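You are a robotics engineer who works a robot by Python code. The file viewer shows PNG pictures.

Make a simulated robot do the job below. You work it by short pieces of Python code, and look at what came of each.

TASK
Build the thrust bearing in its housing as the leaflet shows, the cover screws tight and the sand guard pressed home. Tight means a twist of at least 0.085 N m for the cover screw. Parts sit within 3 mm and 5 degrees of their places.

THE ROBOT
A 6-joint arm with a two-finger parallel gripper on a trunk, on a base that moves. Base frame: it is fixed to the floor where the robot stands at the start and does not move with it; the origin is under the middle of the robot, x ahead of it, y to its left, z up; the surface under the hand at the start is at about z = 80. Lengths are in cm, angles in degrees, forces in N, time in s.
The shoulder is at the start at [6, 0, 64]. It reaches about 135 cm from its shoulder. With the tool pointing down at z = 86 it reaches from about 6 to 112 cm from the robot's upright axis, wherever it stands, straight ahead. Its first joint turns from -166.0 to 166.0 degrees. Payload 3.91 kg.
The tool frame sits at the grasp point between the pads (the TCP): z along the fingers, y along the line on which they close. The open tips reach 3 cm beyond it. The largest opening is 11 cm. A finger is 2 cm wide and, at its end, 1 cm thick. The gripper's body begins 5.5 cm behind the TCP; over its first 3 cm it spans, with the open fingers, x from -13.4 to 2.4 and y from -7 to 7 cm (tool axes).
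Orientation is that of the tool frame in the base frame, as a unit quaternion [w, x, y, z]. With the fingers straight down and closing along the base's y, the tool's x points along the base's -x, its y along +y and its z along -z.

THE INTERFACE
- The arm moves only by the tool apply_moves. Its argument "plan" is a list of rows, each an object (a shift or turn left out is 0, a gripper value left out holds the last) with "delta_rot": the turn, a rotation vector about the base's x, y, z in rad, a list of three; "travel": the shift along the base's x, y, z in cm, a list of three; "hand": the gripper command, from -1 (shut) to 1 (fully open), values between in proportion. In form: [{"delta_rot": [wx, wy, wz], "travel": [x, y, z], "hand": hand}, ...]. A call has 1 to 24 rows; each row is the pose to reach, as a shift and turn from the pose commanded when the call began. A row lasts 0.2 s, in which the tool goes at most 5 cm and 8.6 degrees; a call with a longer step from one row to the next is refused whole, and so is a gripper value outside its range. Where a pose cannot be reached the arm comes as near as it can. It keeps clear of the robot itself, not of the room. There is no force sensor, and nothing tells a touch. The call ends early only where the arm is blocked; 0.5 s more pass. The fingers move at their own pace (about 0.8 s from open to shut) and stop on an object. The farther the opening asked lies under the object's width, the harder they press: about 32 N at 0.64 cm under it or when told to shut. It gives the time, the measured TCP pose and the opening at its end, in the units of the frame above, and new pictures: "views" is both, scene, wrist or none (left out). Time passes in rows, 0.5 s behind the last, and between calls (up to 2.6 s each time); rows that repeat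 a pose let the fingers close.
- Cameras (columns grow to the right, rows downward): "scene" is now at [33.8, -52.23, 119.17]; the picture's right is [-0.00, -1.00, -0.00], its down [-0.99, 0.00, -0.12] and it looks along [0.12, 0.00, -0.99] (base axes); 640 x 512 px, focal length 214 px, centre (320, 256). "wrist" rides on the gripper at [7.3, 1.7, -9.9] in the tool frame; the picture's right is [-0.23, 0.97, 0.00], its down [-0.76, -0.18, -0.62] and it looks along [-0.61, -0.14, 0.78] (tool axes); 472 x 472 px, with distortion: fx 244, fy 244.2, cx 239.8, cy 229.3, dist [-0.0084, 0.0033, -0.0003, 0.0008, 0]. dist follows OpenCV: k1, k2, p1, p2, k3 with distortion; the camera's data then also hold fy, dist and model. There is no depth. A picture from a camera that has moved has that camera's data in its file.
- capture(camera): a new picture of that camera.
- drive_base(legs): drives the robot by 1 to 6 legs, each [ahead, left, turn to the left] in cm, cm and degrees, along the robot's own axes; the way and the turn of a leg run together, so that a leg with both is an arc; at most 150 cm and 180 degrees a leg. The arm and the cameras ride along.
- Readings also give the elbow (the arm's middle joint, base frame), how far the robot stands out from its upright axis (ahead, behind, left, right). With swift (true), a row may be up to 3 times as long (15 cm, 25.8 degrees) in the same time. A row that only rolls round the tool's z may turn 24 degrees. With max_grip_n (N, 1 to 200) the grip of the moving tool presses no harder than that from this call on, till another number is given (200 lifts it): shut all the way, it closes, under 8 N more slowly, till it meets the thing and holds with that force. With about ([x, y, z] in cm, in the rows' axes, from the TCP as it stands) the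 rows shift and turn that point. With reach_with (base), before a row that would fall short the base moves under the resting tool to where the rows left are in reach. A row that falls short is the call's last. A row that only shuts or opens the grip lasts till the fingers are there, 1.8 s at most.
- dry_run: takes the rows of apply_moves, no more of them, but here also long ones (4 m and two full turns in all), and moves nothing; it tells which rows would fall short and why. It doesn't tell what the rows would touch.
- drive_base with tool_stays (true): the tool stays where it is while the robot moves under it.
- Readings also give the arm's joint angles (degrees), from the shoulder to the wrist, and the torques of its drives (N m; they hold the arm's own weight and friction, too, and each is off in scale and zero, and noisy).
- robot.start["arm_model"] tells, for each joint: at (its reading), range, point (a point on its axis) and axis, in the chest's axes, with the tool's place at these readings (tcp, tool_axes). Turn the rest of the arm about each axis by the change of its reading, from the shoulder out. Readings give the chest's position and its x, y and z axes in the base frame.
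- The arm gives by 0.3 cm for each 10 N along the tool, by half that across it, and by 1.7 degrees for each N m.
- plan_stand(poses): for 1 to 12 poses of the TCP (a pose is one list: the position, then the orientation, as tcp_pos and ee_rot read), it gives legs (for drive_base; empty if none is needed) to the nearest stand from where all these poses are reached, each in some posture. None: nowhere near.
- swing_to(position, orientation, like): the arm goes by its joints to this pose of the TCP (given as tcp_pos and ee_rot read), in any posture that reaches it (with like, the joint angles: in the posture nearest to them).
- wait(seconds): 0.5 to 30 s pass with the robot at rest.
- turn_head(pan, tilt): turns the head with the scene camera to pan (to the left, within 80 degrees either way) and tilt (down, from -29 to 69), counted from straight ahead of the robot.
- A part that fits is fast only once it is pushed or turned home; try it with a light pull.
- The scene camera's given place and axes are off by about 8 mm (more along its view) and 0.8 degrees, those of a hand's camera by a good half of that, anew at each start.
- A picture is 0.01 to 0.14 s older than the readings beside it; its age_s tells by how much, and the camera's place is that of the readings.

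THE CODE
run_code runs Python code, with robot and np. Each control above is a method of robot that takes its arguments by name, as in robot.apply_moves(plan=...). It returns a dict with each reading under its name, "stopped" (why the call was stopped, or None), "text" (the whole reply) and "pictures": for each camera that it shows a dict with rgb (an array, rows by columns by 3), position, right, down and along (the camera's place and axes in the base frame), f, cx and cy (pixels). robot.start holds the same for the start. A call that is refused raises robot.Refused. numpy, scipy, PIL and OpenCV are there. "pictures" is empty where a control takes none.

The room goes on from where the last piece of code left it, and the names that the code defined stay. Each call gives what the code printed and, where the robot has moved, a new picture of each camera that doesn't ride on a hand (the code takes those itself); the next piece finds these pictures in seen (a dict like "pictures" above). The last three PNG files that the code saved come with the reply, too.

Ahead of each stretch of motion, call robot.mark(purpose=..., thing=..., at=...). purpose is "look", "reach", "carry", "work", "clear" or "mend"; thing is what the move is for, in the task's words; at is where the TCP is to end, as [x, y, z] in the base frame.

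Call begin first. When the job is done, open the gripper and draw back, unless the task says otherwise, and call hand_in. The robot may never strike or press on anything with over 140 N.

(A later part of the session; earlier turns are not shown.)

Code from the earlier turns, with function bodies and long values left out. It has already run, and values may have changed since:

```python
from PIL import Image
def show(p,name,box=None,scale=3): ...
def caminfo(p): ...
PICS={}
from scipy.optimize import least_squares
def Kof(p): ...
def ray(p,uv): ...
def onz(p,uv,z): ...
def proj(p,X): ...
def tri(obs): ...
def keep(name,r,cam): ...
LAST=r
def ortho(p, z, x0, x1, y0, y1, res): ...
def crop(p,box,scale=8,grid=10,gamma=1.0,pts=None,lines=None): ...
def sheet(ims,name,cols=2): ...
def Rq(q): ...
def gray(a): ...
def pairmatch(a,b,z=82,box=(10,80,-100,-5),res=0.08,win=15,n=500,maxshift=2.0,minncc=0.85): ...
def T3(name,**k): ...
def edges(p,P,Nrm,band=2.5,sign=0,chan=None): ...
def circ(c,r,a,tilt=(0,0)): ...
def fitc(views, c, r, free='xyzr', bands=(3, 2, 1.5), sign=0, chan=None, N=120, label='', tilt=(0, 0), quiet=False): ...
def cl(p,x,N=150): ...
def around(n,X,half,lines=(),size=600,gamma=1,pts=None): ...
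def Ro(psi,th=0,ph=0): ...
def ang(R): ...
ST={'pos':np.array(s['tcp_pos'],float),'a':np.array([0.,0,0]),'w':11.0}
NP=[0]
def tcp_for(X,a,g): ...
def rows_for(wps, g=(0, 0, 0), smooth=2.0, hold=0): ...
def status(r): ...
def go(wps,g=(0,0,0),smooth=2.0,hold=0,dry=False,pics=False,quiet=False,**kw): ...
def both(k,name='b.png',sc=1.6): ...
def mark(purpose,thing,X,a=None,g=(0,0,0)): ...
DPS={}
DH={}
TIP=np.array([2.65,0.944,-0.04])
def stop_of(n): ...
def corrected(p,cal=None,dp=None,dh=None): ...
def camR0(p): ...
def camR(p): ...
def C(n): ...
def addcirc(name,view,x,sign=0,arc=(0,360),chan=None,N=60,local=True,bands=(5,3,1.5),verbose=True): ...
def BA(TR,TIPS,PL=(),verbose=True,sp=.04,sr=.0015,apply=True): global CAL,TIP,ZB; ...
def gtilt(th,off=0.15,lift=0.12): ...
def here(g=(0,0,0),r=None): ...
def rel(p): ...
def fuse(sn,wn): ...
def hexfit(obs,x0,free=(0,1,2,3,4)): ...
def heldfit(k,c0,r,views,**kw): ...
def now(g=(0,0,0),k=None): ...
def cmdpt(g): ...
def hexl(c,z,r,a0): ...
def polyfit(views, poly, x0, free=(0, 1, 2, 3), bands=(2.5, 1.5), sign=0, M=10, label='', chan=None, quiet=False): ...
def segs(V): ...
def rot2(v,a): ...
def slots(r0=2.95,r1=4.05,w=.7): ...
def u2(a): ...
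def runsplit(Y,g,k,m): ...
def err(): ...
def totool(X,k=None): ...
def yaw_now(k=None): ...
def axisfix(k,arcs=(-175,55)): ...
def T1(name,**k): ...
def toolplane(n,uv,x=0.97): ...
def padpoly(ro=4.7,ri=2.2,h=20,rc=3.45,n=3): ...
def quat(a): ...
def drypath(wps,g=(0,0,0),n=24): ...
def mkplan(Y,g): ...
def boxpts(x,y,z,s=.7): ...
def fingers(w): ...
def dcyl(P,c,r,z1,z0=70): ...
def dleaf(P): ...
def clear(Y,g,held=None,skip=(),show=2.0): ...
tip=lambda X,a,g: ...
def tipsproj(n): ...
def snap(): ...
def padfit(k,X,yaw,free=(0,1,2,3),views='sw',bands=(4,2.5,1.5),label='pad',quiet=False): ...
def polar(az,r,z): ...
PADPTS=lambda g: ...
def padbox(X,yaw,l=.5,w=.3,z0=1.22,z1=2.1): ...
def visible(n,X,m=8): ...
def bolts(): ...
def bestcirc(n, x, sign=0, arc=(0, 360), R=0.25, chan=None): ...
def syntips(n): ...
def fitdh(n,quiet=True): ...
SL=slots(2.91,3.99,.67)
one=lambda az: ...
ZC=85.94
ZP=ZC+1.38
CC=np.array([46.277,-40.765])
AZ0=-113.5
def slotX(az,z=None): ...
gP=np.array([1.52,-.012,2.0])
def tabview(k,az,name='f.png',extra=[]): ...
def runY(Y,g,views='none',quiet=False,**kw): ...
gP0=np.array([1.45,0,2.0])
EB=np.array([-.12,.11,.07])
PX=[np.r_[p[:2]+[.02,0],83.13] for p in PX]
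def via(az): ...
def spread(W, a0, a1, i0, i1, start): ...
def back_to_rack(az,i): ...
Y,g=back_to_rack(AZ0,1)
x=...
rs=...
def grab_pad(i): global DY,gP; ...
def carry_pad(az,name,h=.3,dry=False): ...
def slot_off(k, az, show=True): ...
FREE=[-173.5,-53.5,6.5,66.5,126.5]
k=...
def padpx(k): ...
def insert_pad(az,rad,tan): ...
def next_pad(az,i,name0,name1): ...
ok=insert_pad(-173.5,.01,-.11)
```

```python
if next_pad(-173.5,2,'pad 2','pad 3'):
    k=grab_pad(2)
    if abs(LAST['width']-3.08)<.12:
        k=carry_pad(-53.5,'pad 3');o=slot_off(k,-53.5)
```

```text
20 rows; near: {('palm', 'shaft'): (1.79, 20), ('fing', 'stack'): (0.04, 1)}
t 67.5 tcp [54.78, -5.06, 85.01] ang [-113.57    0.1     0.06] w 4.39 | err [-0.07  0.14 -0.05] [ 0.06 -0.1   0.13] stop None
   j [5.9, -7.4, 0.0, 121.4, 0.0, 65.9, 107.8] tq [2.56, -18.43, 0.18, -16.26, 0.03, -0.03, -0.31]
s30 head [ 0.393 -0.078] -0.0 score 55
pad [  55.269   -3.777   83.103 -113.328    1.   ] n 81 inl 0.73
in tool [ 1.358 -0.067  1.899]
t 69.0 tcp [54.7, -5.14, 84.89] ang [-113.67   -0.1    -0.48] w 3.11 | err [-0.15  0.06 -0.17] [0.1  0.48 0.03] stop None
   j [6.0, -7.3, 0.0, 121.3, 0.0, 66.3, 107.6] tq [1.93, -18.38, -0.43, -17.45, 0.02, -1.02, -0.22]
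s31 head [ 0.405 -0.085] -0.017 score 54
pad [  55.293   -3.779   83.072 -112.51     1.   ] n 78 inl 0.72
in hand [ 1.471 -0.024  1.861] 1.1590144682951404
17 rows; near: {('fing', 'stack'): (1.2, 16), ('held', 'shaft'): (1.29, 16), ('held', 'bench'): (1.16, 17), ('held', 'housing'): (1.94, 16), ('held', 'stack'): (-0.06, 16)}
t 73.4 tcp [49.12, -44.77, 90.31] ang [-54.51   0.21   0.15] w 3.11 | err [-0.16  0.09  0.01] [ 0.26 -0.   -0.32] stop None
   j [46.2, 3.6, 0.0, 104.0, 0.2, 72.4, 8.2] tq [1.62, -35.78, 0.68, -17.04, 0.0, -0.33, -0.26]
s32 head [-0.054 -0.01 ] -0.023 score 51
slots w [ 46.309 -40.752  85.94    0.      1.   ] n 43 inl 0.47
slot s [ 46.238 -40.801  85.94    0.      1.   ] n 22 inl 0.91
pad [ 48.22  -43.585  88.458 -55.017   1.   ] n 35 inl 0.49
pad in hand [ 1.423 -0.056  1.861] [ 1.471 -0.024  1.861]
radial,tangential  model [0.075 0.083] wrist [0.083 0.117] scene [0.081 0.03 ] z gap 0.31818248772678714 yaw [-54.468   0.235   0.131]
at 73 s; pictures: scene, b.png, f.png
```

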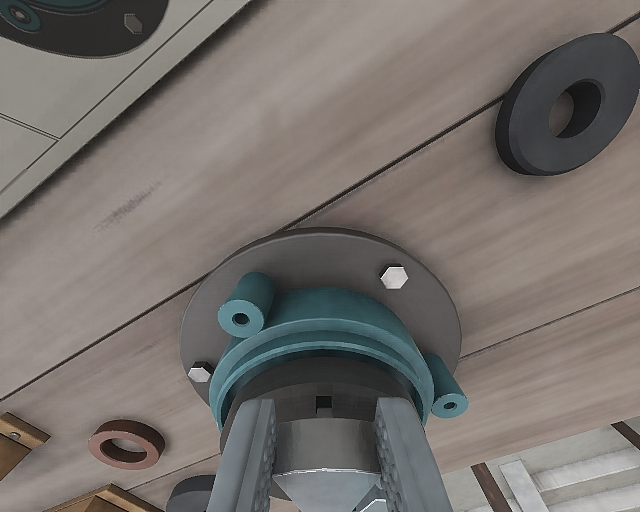

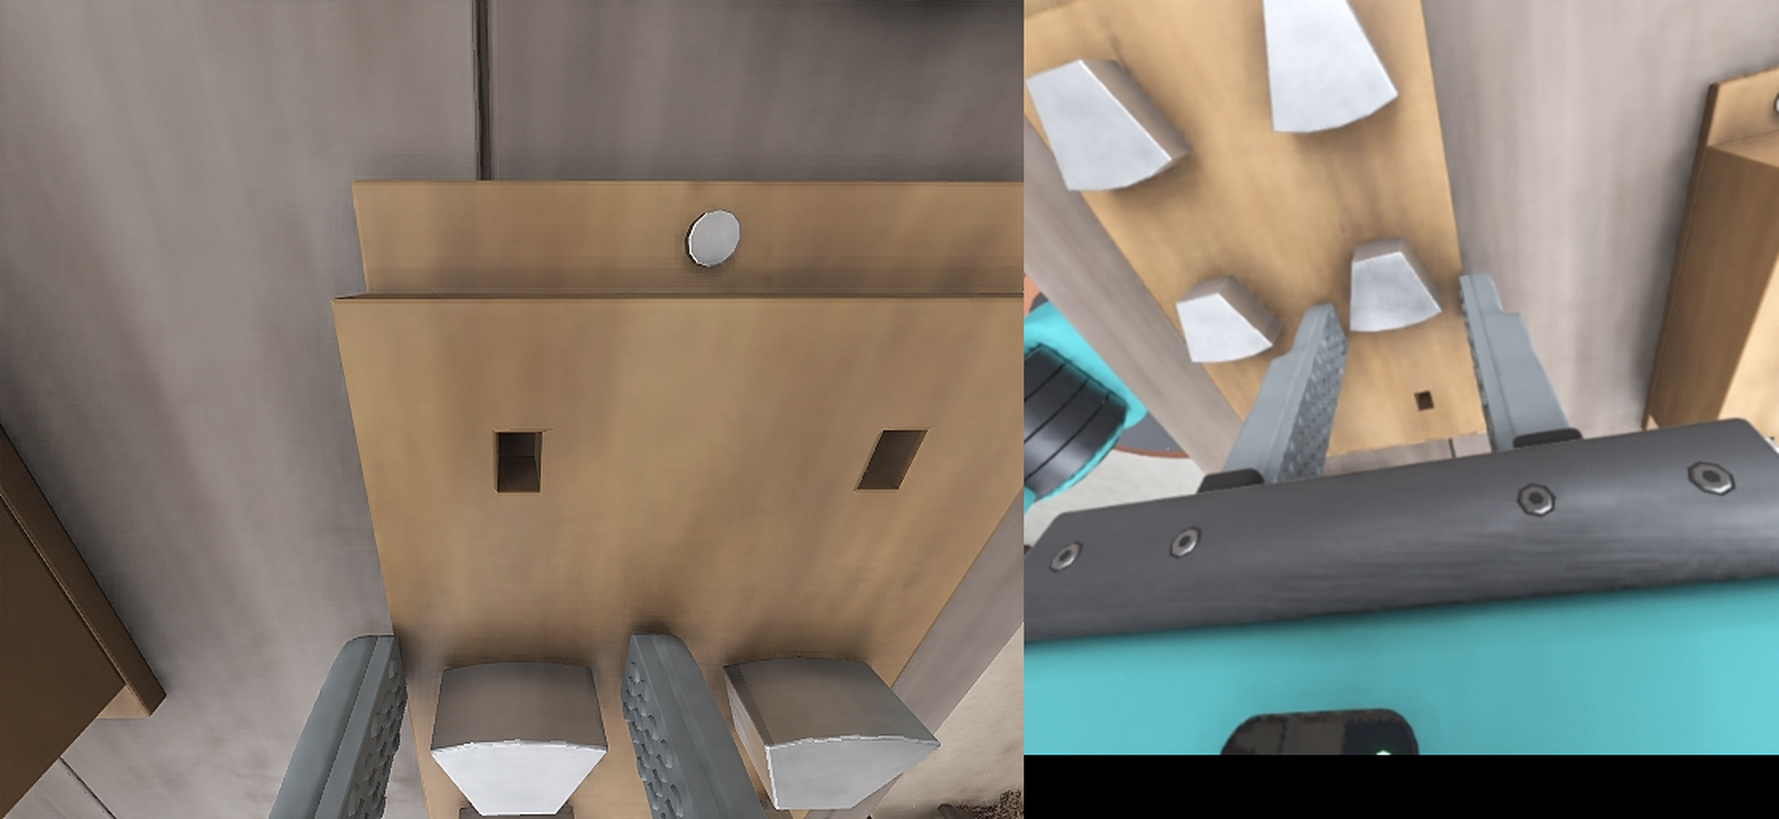

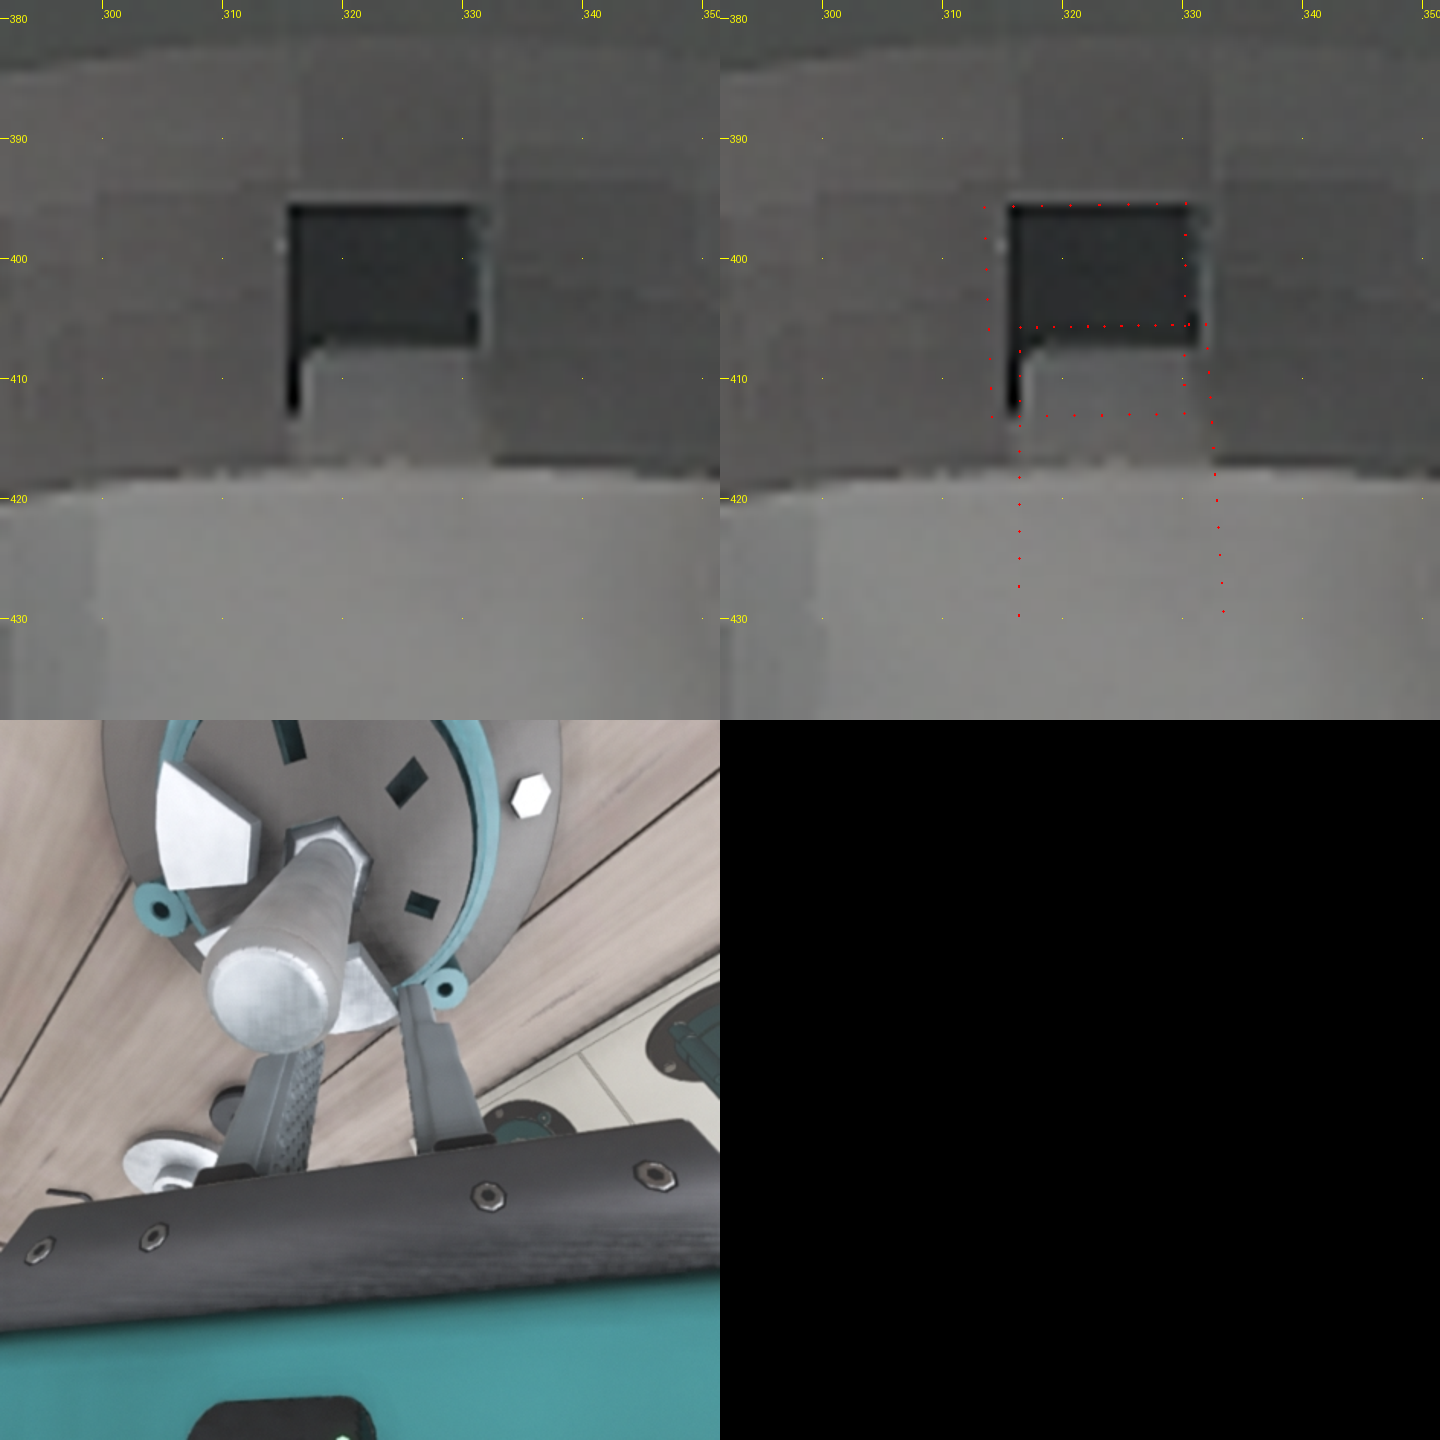

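```python
ok=insert_pad(-53.5,.08,.035);print(ok)
```

```text
t 74.5 tcp [49.29, -44.65, 89.83] ang [-54.51   0.21   0.15] w 3.11 | err [-0.07  0.25  0.15] [ 0.26 -0.   -0.32] stop None
   j [46.1, 3.8, 0.0, 104.3, 0.1, 71.9, 8.3] tq [1.97, -33.89, 0.17, -16.93, 0.2, -0.23, -0.28]
s33 head [-0.061 -0.063] -0.021 score 58
shift in hand [-0.018 -0.029 -0.   ] tab depth 0.16470838299861157
False
at 75 s; pictures: scene, f.png
```

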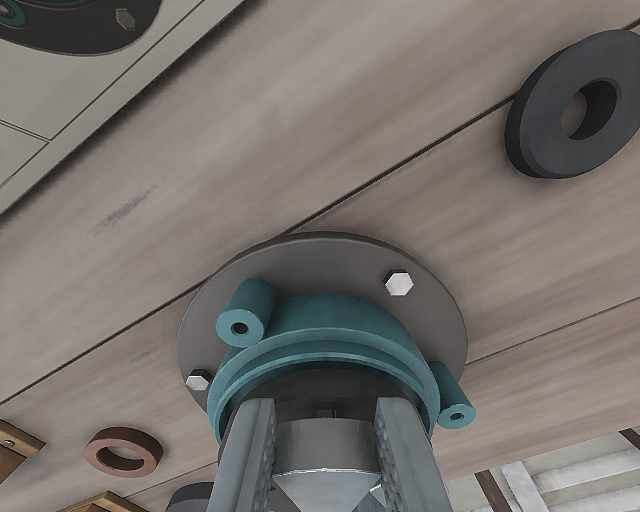

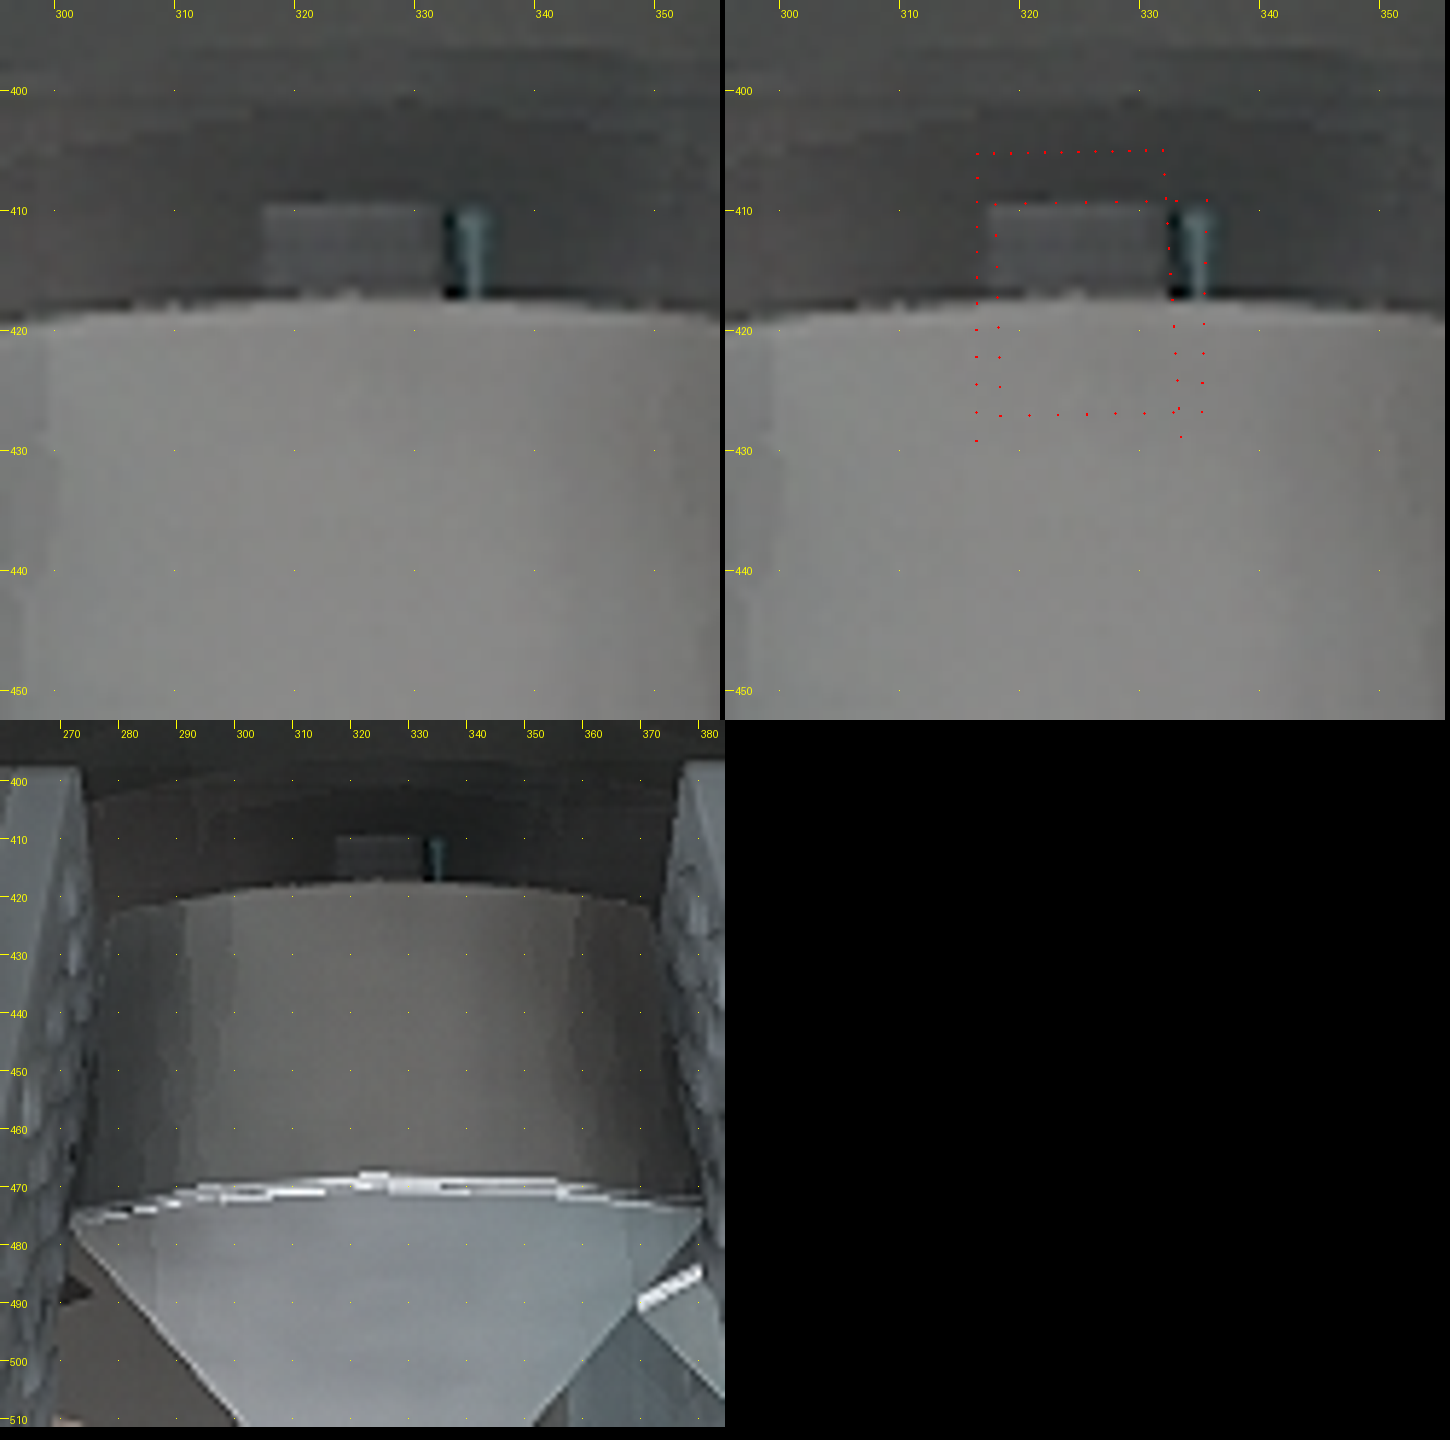

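```python
t0=padpx(32)
go([dict(d=-.07*u2(-53.5+90)+[0,0,-.1],n=1),dict(d=[0,0,ZP-.02-now(gP)[2]+.1],v=.35)],gP,smooth=.7);k=snap()
print(padpx(k)-t0,now(gP),slotX(-53.5));tabview(k,-53.5,extra=[crop(PICS['s%d'%k],(260,390,385,512),5.8)])
```

```text
t 75.6 tcp [49.02, -44.75, 89.24] ang [-54.51   0.21   0.15] w 3.11 | err [-0.28  0.19  0.23] [ 0.26 -0.   -0.32] stop None
   j [46.2, 4.0, 0.0, 104.8, 0.2, 71.3, 8.1] tq [2.64, -34.2, 0.17, -16.67, -0.03, -0.53, -0.21]
s34 head [-0.091 -0.073] -0.019 score 57
[-0.014 -0.021 -0.   ] [ 48.273 -43.607  87.351] [ 48.329 -43.538  87.32 ]
at 76 s; pictures: scene, f.png
```

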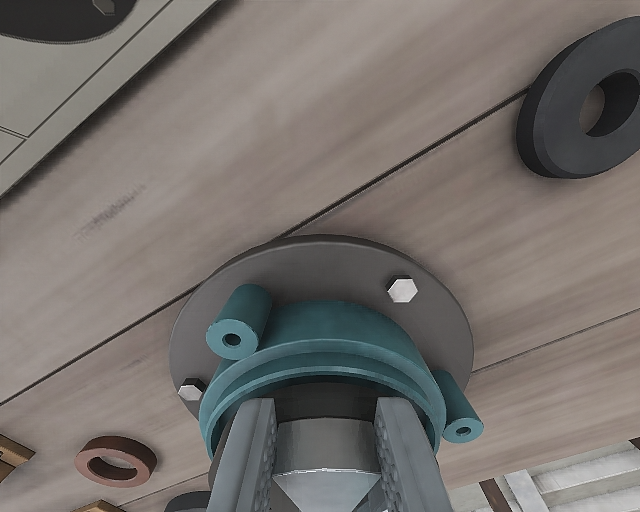

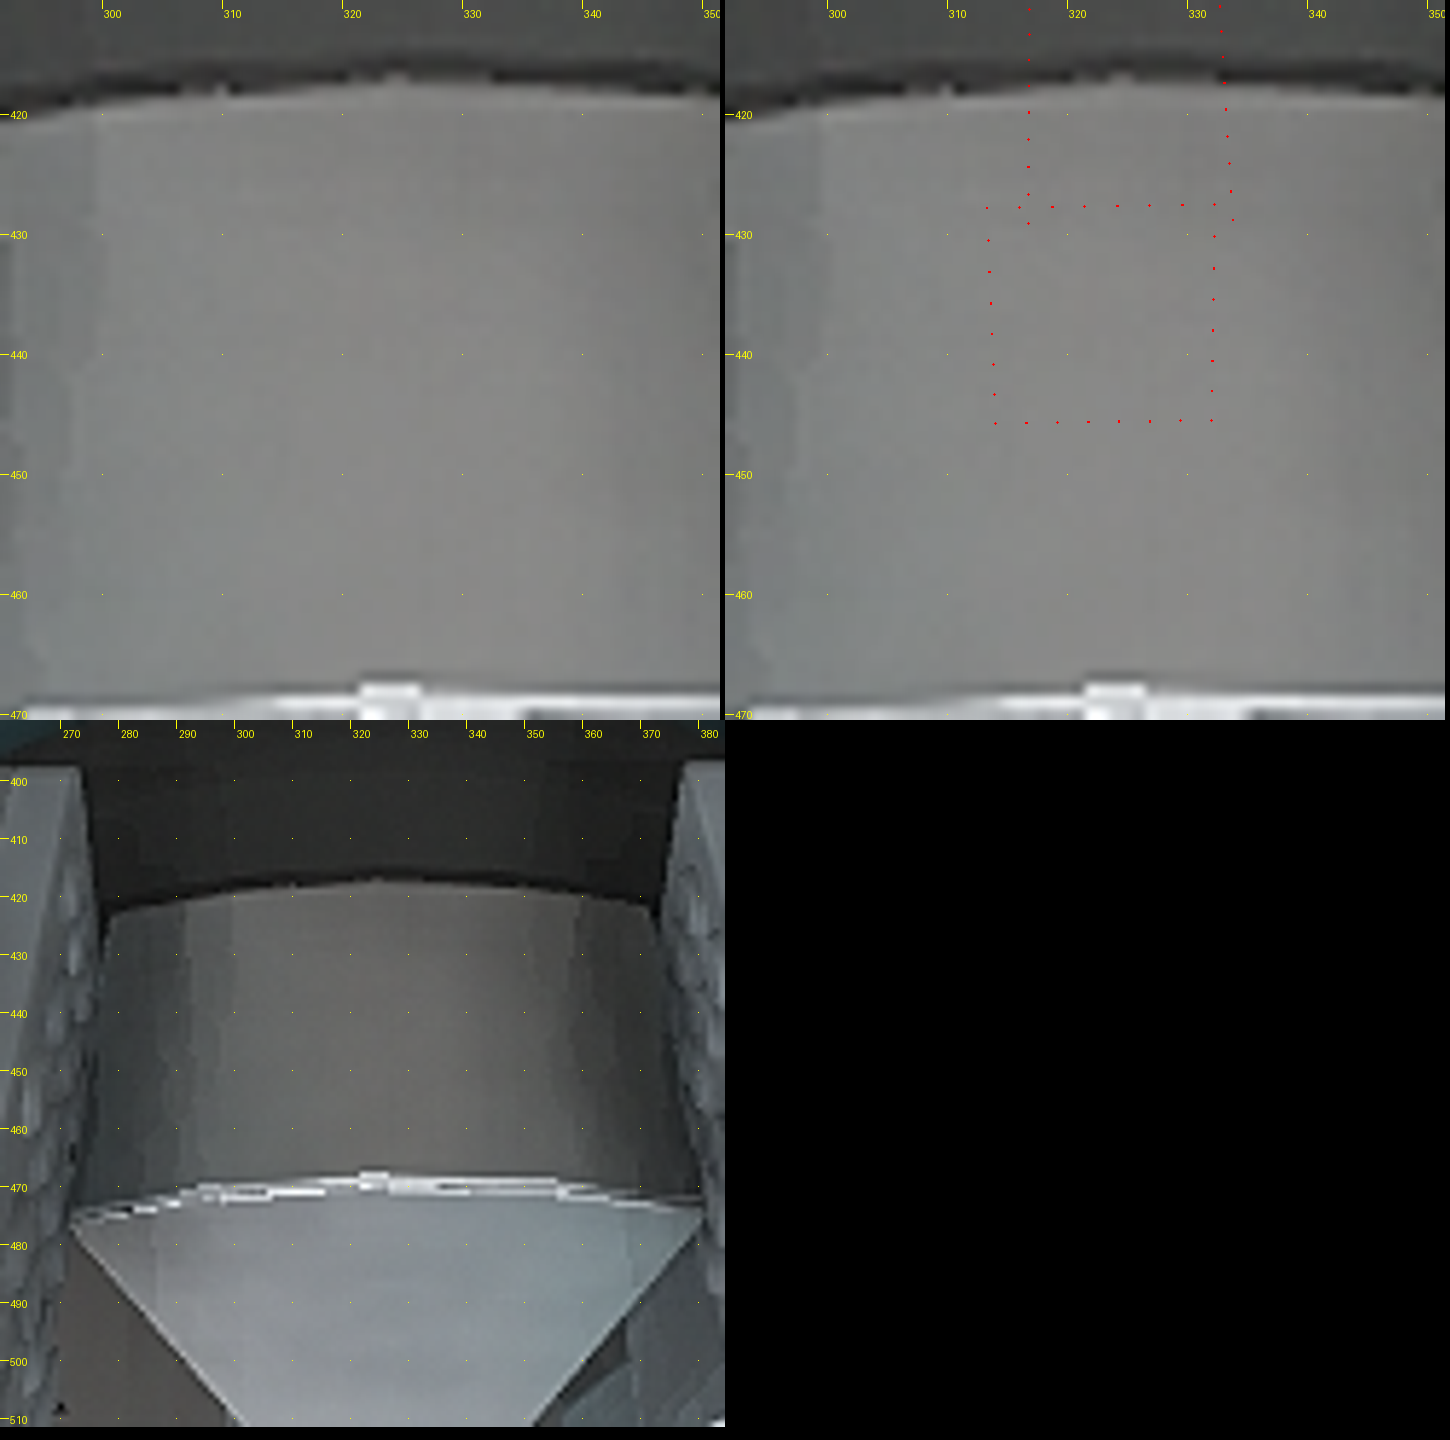

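```python
def tabview(k,az,name='f.png',extra=[]):
    n='s%d'%k;c=C(n);X=now(gP,k);uv=proj(c,slotX(az,ZC))[0];box=(uv[0]-24,uv[1]-20,uv[0]+24,uv[1]+28)
    S=np.array(one(az))+np.r_[CC,ZC];SP=np.vstack([np.linspace(a,b,8) for a,b in S])
    sheet([crop(PICS[n],box,11,gamma=.7,lines=[proj(c,SP),proj(c,padbox(X,az,z0=1.38,z1=2.2))])]+[e.resize((528,528)) for e in extra],name)
def next_pad(az,i,name0,name1):
    FREE.remove(az);Y,g=back_to_rack(az,i);clear(Y,g)
    mark('clear',name0,polar(az,5,91.3),None,gP0)
    n=6 if len(Y)<=30 else len(Y)-24
    runY(Y[:n],g,quiet=True);mark('reach',name1,PX[i],(-113.7,0),gP0);runY(Y[n:],g);k=snap()
    x,PP=padfit(k,PX[i],-113.7,free=(0,1,2,3));t=totool(x[:3]);print('in tool',t)
    if np.linalg.norm(t-gP0)>=.2: both(k)
    return np.linalg.norm(t-gP0)<.2
EB=np.array([-.1,.11,0.0])
if next_pad(-53.5,3,'pad 3','pad 4'):
    k=grab_pad(3)
    if abs(LAST['width']-3.08)<.12:
        k=carry_pad(6.5,'pad 4');o=slot_off(k,6.5)
```

```text
21 rows; near: {('head', 'shaft'): (1.68, 10), ('fing', 'housing'): (1.91, 21), ('fing', 'stack'): (-0.09, 21)}
t 81.6 tcp [49.08, -2.65, 85.23] ang [-113.51    0.06   -0.1 ] w 4.41 | err [-0.26  0.14  0.1 ] [0.1  0.06 0.19] stop None
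   j [3.5, -13.3, 0.0, 126.4, 0.0, 66.8, 110.0] tq [1.88, -11.0, 0.61, -15.87, -0.02, -0.17, -0.34]
s35 head [ 0.397 -0.139] -0.013 score 59
pad [  49.776   -1.4     83.113 -113.389    1.   ] n 84 inl 0.77
in tool [1.409 0.128 2.094]
t 83.4 tcp [49.06, -2.83, 85.11] ang [-113.99   -0.29   -0.19] w 3.11 | err [-0.28 -0.04 -0.02] [-0.19  0.29 -0.29] stop None
   j [3.6, -13.2, 0.0, 126.4, -0.1, 67.0, 110.4] tq [1.49, -11.79, 0.32, -15.05, 0.13, 0.01, -0.25]
s36 head [ 0.406 -0.097] -0.019 score 55
pad [  49.742   -1.32    83.113 -113.546    1.   ] n 84 inl 0.71
in hand [ 1.534 -0.013  2.047] 0.43151473594166134
20 rows; near: {('fing', 'stack'): (1.39, 19), ('held', 'shaft'): (1.17, 19), ('held', 'bench'): (1.05, 20), ('held', 'housing'): (1.94, 19), ('held', 'stack'): (-0.06, 19)}
t 88.6 tcp [51.33, -40.14, 90.66] ang [ 6.31 -0.1  -0.24] w 3.11 | err [0.03 0.19 0.17] [-0.22 -0.13  0.07] stop None
   j [41.7, 1.9, 0.0, 105.6, -0.1, 72.1, -47.9] tq [1.68, -33.03, -0.27, -17.1, 0.12, -0.22, -0.2]
s37 head [0.118 0.311] 0.023 score 46
slots w [ 46.328 -40.71   85.94    0.      1.   ] n 32 inl 0.47
slot s [ 46.335 -40.845  85.94    0.      1.   ] n 22 inl 0.59
pad [ 49.823 -40.469  88.56    7.619   1.   ] n 40 inl 0.55
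pad in hand [ 1.454 -0.108  2.047] [ 1.534 -0.013  2.047]
radial,tangential  model [-0.027  0.012] wrist [0.029 0.06 ] scene [ 0.022 -0.074] z gap 0.42012544845242417 yaw [ 6.229 -0.031 -0.215]
at 89 s; pictures: scene, f.png
```

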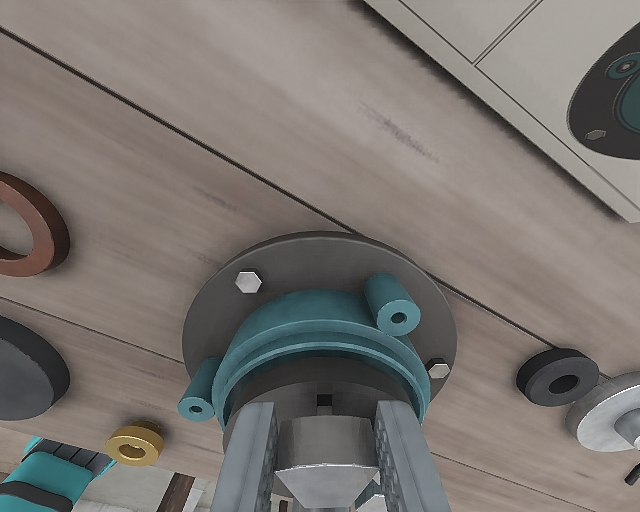

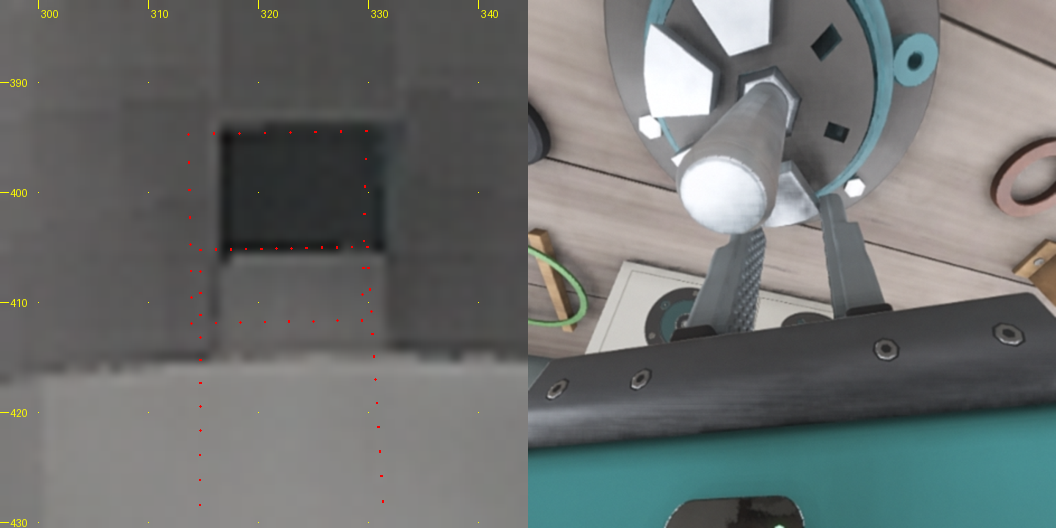

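```python
def insert_pad(az,rad,tan):
    k0=NP[0]+2;t0=padpx(k0);gap=now(gP)[2]-2.2-ZC
    d=rad*u2(az)+tan*u2(az+90)
    go([dict(d=d+[0,0,-max(gap-.15,0)],n=1.5),dict(d=[0,0,-.15-.35],n=1.5)],gP,smooth=.7);k=snap()
    t1=padpx(k);print('shift in hand',t1-t0,'tab depth',ZC+2.2-now(gP)[2])
    if np.linalg.norm(t1-t0)>.1 or ZC+2.2-now(gP)[2]<.17:
        tabview(k,az,extra=[crop(PICS['s%d'%k],(260,390,385,512),5.8)]);return False
    go([dict(d=[0,0,ZP+.02-now(gP)[2]],v=.4)],gP,smooth=.7);k=snap()
    t2=padpx(k);print('shift in hand',t2-t0,'top',now(gP)[2],ZP)
    return np.linalg.norm(t2-t0)<.15 and now(gP)[2]<ZP+.15
ok=insert_pad(6.5,.02,0);print(ok)
```

```text
t 89.8 tcp [51.32, -40.15, 89.77] ang [ 6.19 -0.1  -0.23] w 3.11 | err [0.   0.18 0.05] [-0.22 -0.13 -0.05] stop None
   j [41.7, 2.1, 0.0, 106.3, 0.0, 71.3, -47.9] tq [2.5, -32.37, -0.04, -16.41, 0.14, -0.21, -0.25]
s38 head [-0.177  0.236] -0.05 score 53
shift in hand [ 0.044  0.086 -0.   ] tab depth 0.3566752441920755
t 90.6 tcp [51.15, -40.29, 89.46] ang [ 6.19  0.01 -0.23] w 3.11 | err [-0.17  0.04  0.19] [-0.23 -0.01 -0.05] stop None
   j [41.7, 2.2, 0.0, 106.6, -0.1, 70.9, -47.9] tq [1.72, -32.43, -0.06, -16.73, 0.27, -0.18, -0.29]
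s39 head [-0.123  0.231] -0.036 score 51
shift in hand [ 0.046  0.072 -0.   ] top 87.3844334190048 87.32
True
at 91 s; pictures: scene
```

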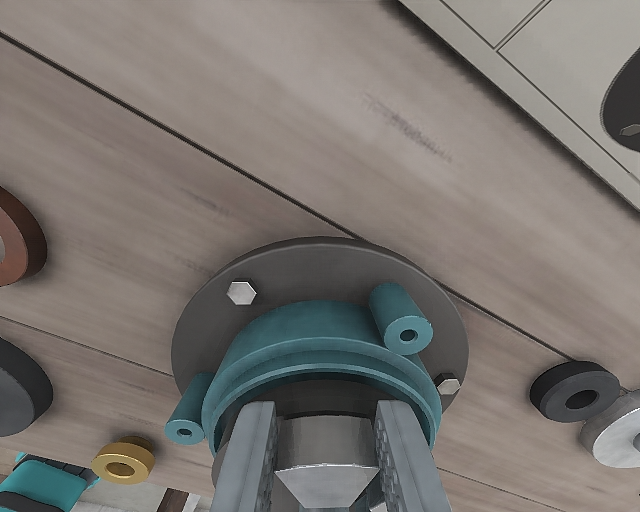

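```python
EB=np.array([-.15,.11,0.03])
if next_pad(6.5,4,'pad 4','pad 5'):
    k=grab_pad(4)
    if abs(LAST['width']-3.08)<.12:
        k=carry_pad(66.5,'pad 5');o=slot_off(k,66.5)
```

```text
25 rows; near: {('fing', 'stack'): (0.17, 1)}
t 97.6 tcp [57.04, 0.54, 85.29] ang [-113.83    0.03    0.16] w 4.34 | err [-0.25  0.24  0.19] [-0.03 -0.16 -0.13] stop None
   j [-0.6, -5.5, 0.0, 119.3, 0.0, 66.2, 114.3] tq [2.81, -22.81, -0.51, -16.09, 0.04, -0.1, -0.36]
s40 head [ 0.071 -0.081] 0.087 score 50
pad [  57.749    1.686   83.091 -112.487    1.   ] n 83 inl 0.61
in tool [1.314 0.138 2.231]
at 98 s; pictures: scene, b.png
```

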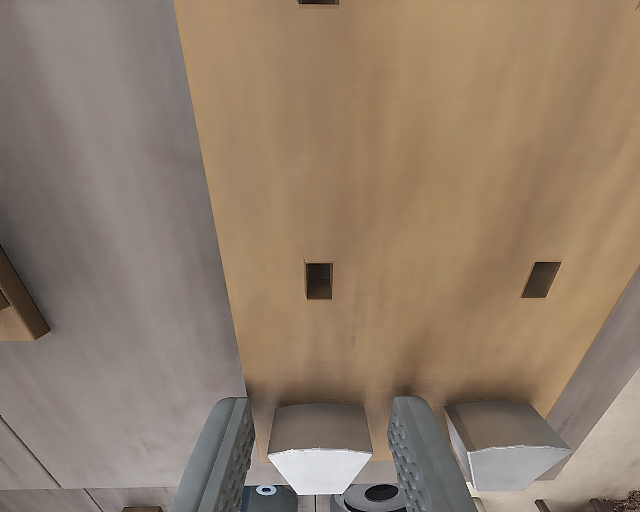

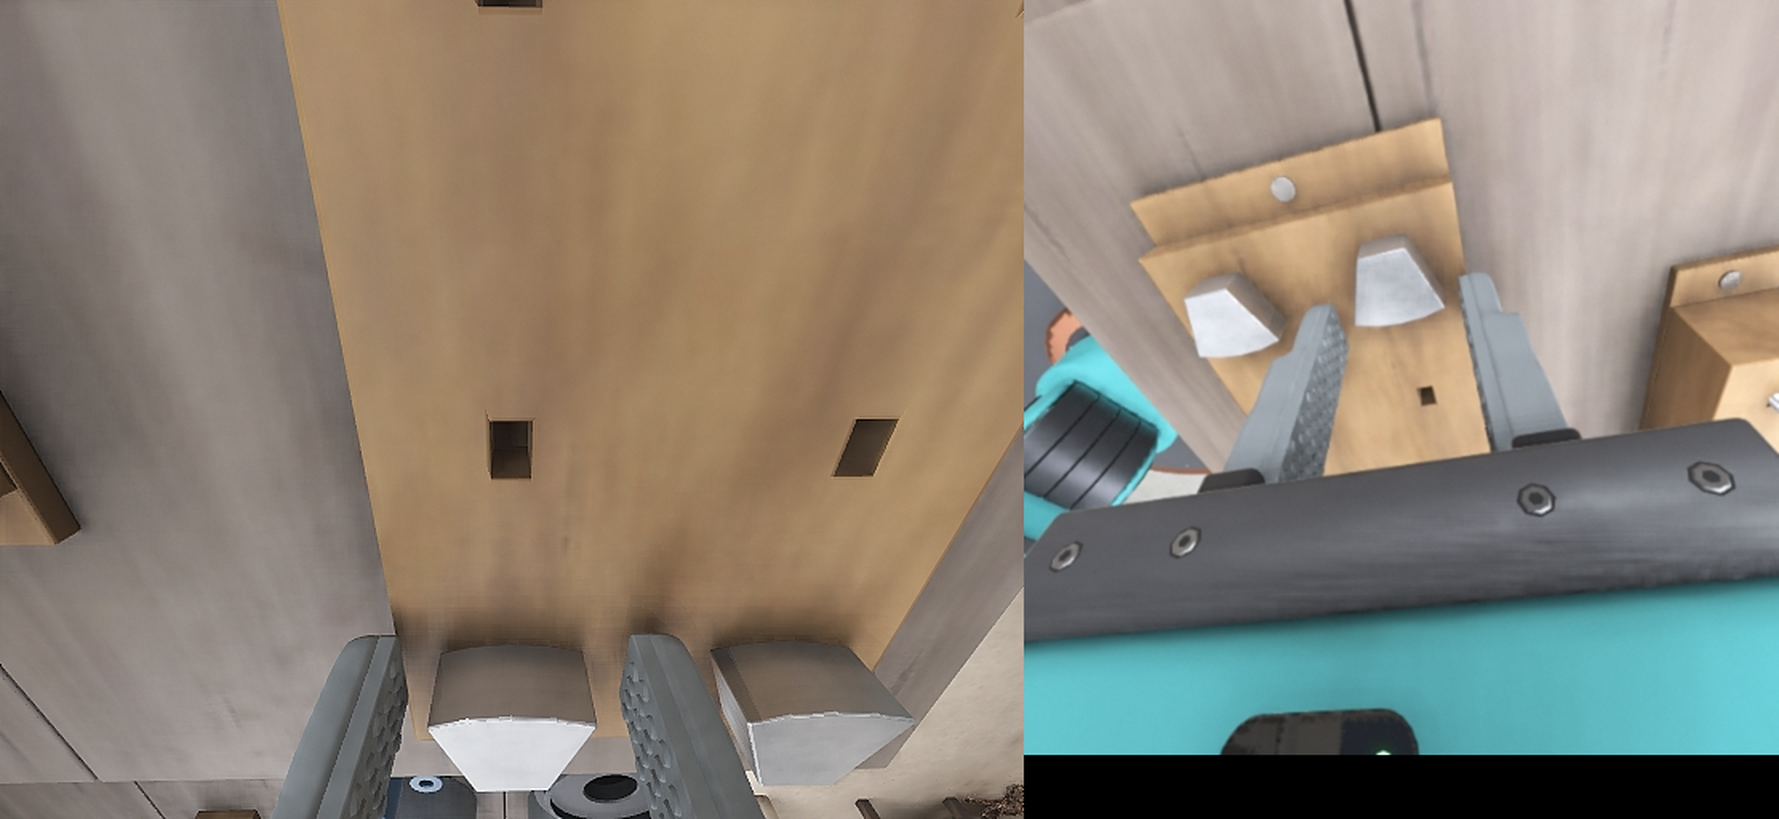

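```python
import inspect
_fd=fitdh
def fitdh2(n,quiet=True):
    p=PICS[n];x0=np.r_[DH.get(n,np.zeros(2)),0.0];tz,hw,dy=TIP
    def model(x):
        Y0=p['width']/2+dy+x[2];P=[];T=[];N=[];th=1.06
        for sg in(1,-1):
            for a,b,nr,m in(((-hw,Y0+.08,tz),(-hw,Y0+.55,tz),(0,0,1),10),((-.75,Y0,tz),(.75,Y0,tz),(0,0,1),12),((hw,Y0,2.7),(hw,Y0,1.2),(1,0,0),12),((-.85,Y0+th,2.3),(-.85,Y0+th,1.0),(0,1,0),12)):
                f=np.array([1,sg,1]);a=np.array(a)*f;b=np.array(b)*f;P.append(np.linspace(a,b,m));T.append(np.tile((b-a)/np.linalg.norm(b-a),(m,1)));N.append(np.tile(np.array(nr)*f,(m,1)))
        return np.vstack(P),np.vstack(N),np.vstack(T)
    cam=lambda x:corrected(p,None,DPS.get(stop_of(n)),x[:2])
    best=None
    for st in [x0]+[np.r_[np.radians([a,b]),0] for a in(-.5,-.2,.1,.4,.75) for b in(-.1,.25)]:
        x=st.copy()
        for band in(2.5,1.5):
            c=cam(x);P,N,T=model(x);uv,nn,ok,b=edges(c,P@c['Rt'].T+c['T'],(N@c['Rt'].T,T@c['Rt'].T),band)
            def res(y):
                c=cam(y);r=((proj(c,model(y)[0][ok]@c['Rt'].T+c['T'])-uv[ok])*nn[ok]).sum(1)
                return np.r_[np.sign(r)*np.sqrt(np.log1p(r*r/.25)),(y-x0)/[.01,.003,.03]]
            so=least_squares(res,x,x_scale=[.003,.003,.03],max_nfev=12);x=so.x
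        sc=np.sum(np.exp(-so.fun[:-3]**2))-(x[2]/.03)**2
        if best is None or sc>best[0]: best=(sc,x)
    DH[n]=best[1][:2].copy()
    if not quiet: print(n,'head',np.degrees(best[1][:2]),best[1][2].round(3),'score %.0f'%best[0])
fitdh=fitdh2;fitdh('s40',False)
x,PP=padfit(40,PX[4],-113.7,free=(0,1,2,3));d=x[:3]-now(gP0);print(totool(x[:3]),d)
def grab_pad(i,d=None):
    global gP,DY
    go(([dict(d=d,w=3.7,n=1)] if d is not None else [])+[dict(w=2.3,n=2.5 if d is not None else 3)],gP0,smooth=.01,hold=0);k=snap()
    x,PP=padfit(k,PX[i],-113.7,free=(0,1,2,3));gP=totool(x[:3]);DY=x[3]-yaw_now()[0];print('in hand',gP,DY)
    return k
k=grab_pad(4,d*.8)
if abs(LAST['width']-3.08)<.12:
    k=carry_pad(66.5,'pad 5');o=slot_off(k,66.5)
```

```text
s40 head [ 0.395 -0.078] -0.002 score 53
pad [  57.669    1.721   83.091 -113.486    1.   ] n 84 inl 0.76
[1.314 0.051 2.231] [-0.008 -0.145 -0.231]
t 98.8 tcp [57.11, 0.15, 85.04] ang [-113.67   -0.07   -0.32] w 3.11 | err [-0.17 -0.03  0.12] [0.07 0.32 0.03] stop None
   j [-0.4, -5.2, 0.0, 119.2, 0.1, 66.3, 114.0] tq [2.49, -20.02, -1.15, -16.36, -0.03, -1.08, -0.27]
s41 head [ 0.404 -0.088] -0.021 score 53
pad [  57.692    1.664   83.079 -112.088    1.   ] n 83 inl 0.77
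in hand [ 1.524 -0.038  1.963] 1.629269558659658
27 rows; near: {('palm', 'shaft'): (1.96, 26), ('fing', 'stack'): (1.3, 26), ('held', 'shaft'): (0.99, 26), ('held', 'bench'): (0.92, 27), ('held', 'housing'): (1.94, 26), ('held', 'stack'): (-0.06, 26)}
t 105.8 tcp [48.18, -36.14, 90.33] ang [65.5  -0.06  0.1 ] w 3.11 | err [-0.14  0.2  -0.07] [ 0.1   0.06 -0.02] stop None
   j [40.6, -2.6, 0.0, 110.7, -0.1, 72.0, -106.1] tq [1.89, -26.45, -0.41, -16.59, 0.14, -0.04, -0.16]
s42 head [0.029 0.51 ] 0.012 score 43
slots w [ 46.312 -40.742  85.94    0.      1.   ] n 16 inl 1.00
slot s [ 46.305 -40.664  85.94    0.      1.   ] n 21 inl 0.90
pad [ 47.601 -37.4    88.448  67.863   1.   ] n 36 inl 0.69
pad in hand [1.346 0.04  1.963] [ 1.524 -0.038  1.963]
radial,tangential  model [ 0.015 -0.052] wrist [ 0.05  -0.076] scene [ 0.119 -0.038] z gap 0.30805198458736527 yaw [65.441  0.035  0.199]
at 106 s; pictures: scene, f.png
```

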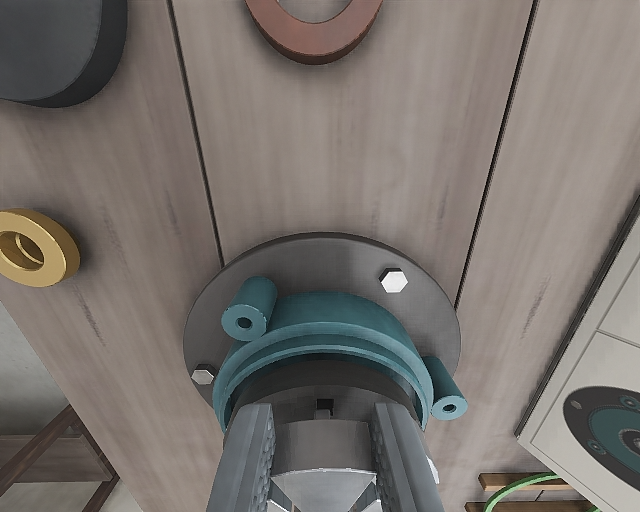

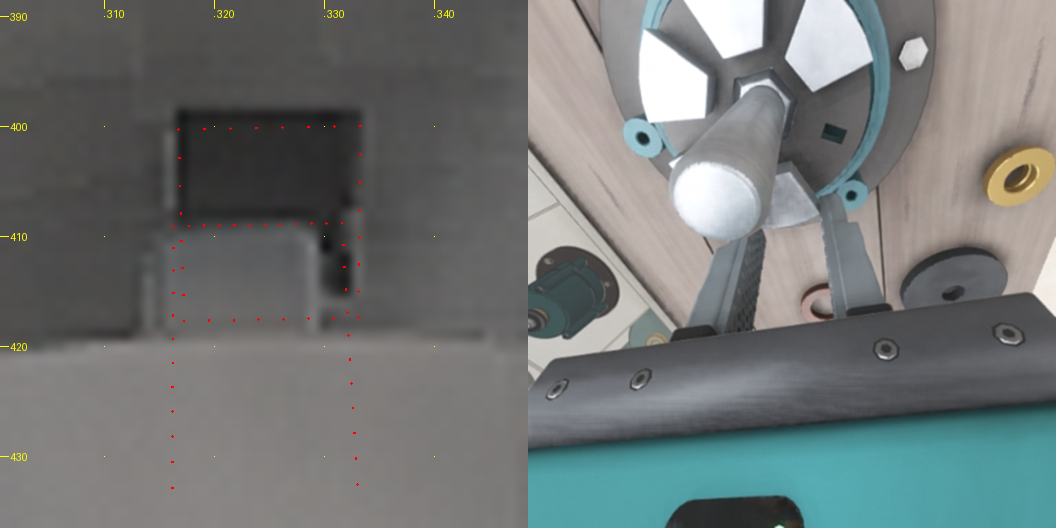

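```python
x,PP=padfit(42,now(gP)+.1*u2(66.5),67.5,free=(0,1,2,3),bands=(3,2,1.5));print(totool(x[:3]))
def tipsproj(n):
    c=C(n);return proj(c,[c['T']+c['Rt']@[sx*TIP[1],sy*(PICS[n]['width']/2+TIP[2]),TIP[0]] for sx in(-1,1) for sy in(1,-1)])
x1,PP1=padfit(41,PX[4],-113.7,free=(0,1,2,3))
sheet([crop(PICS['s42'],(255,385,395,512),6,gamma=.8,lines=[proj(C('s42'),PP),proj(C('s42'),PP-[0,0,1.38])],pts=tipsproj('s42')),crop(PICS['s41'],(255,385,395,512),6,gamma=.8,lines=[proj(C('s41'),PP1),proj(C('s41'),PP1-[0,0,1.38])],pts=tipsproj('s41')),crop(PICS['w42'],(190,135,285,215),8,lines=[proj(C('w42'),PP)]),crop(PICS['w41'],(190,135,285,215),8,lines=[proj(C('w41'),PP1)])],'f.png')
```

```text
pad [ 47.542 -37.528  88.389  68.604   1.   ] n 68 inl 0.74
[1.487 0.041 2.022]
pad [  57.692    1.664   83.079 -112.088    1.   ] n 83 inl 0.77
at 106 s; pictures: f.png
```

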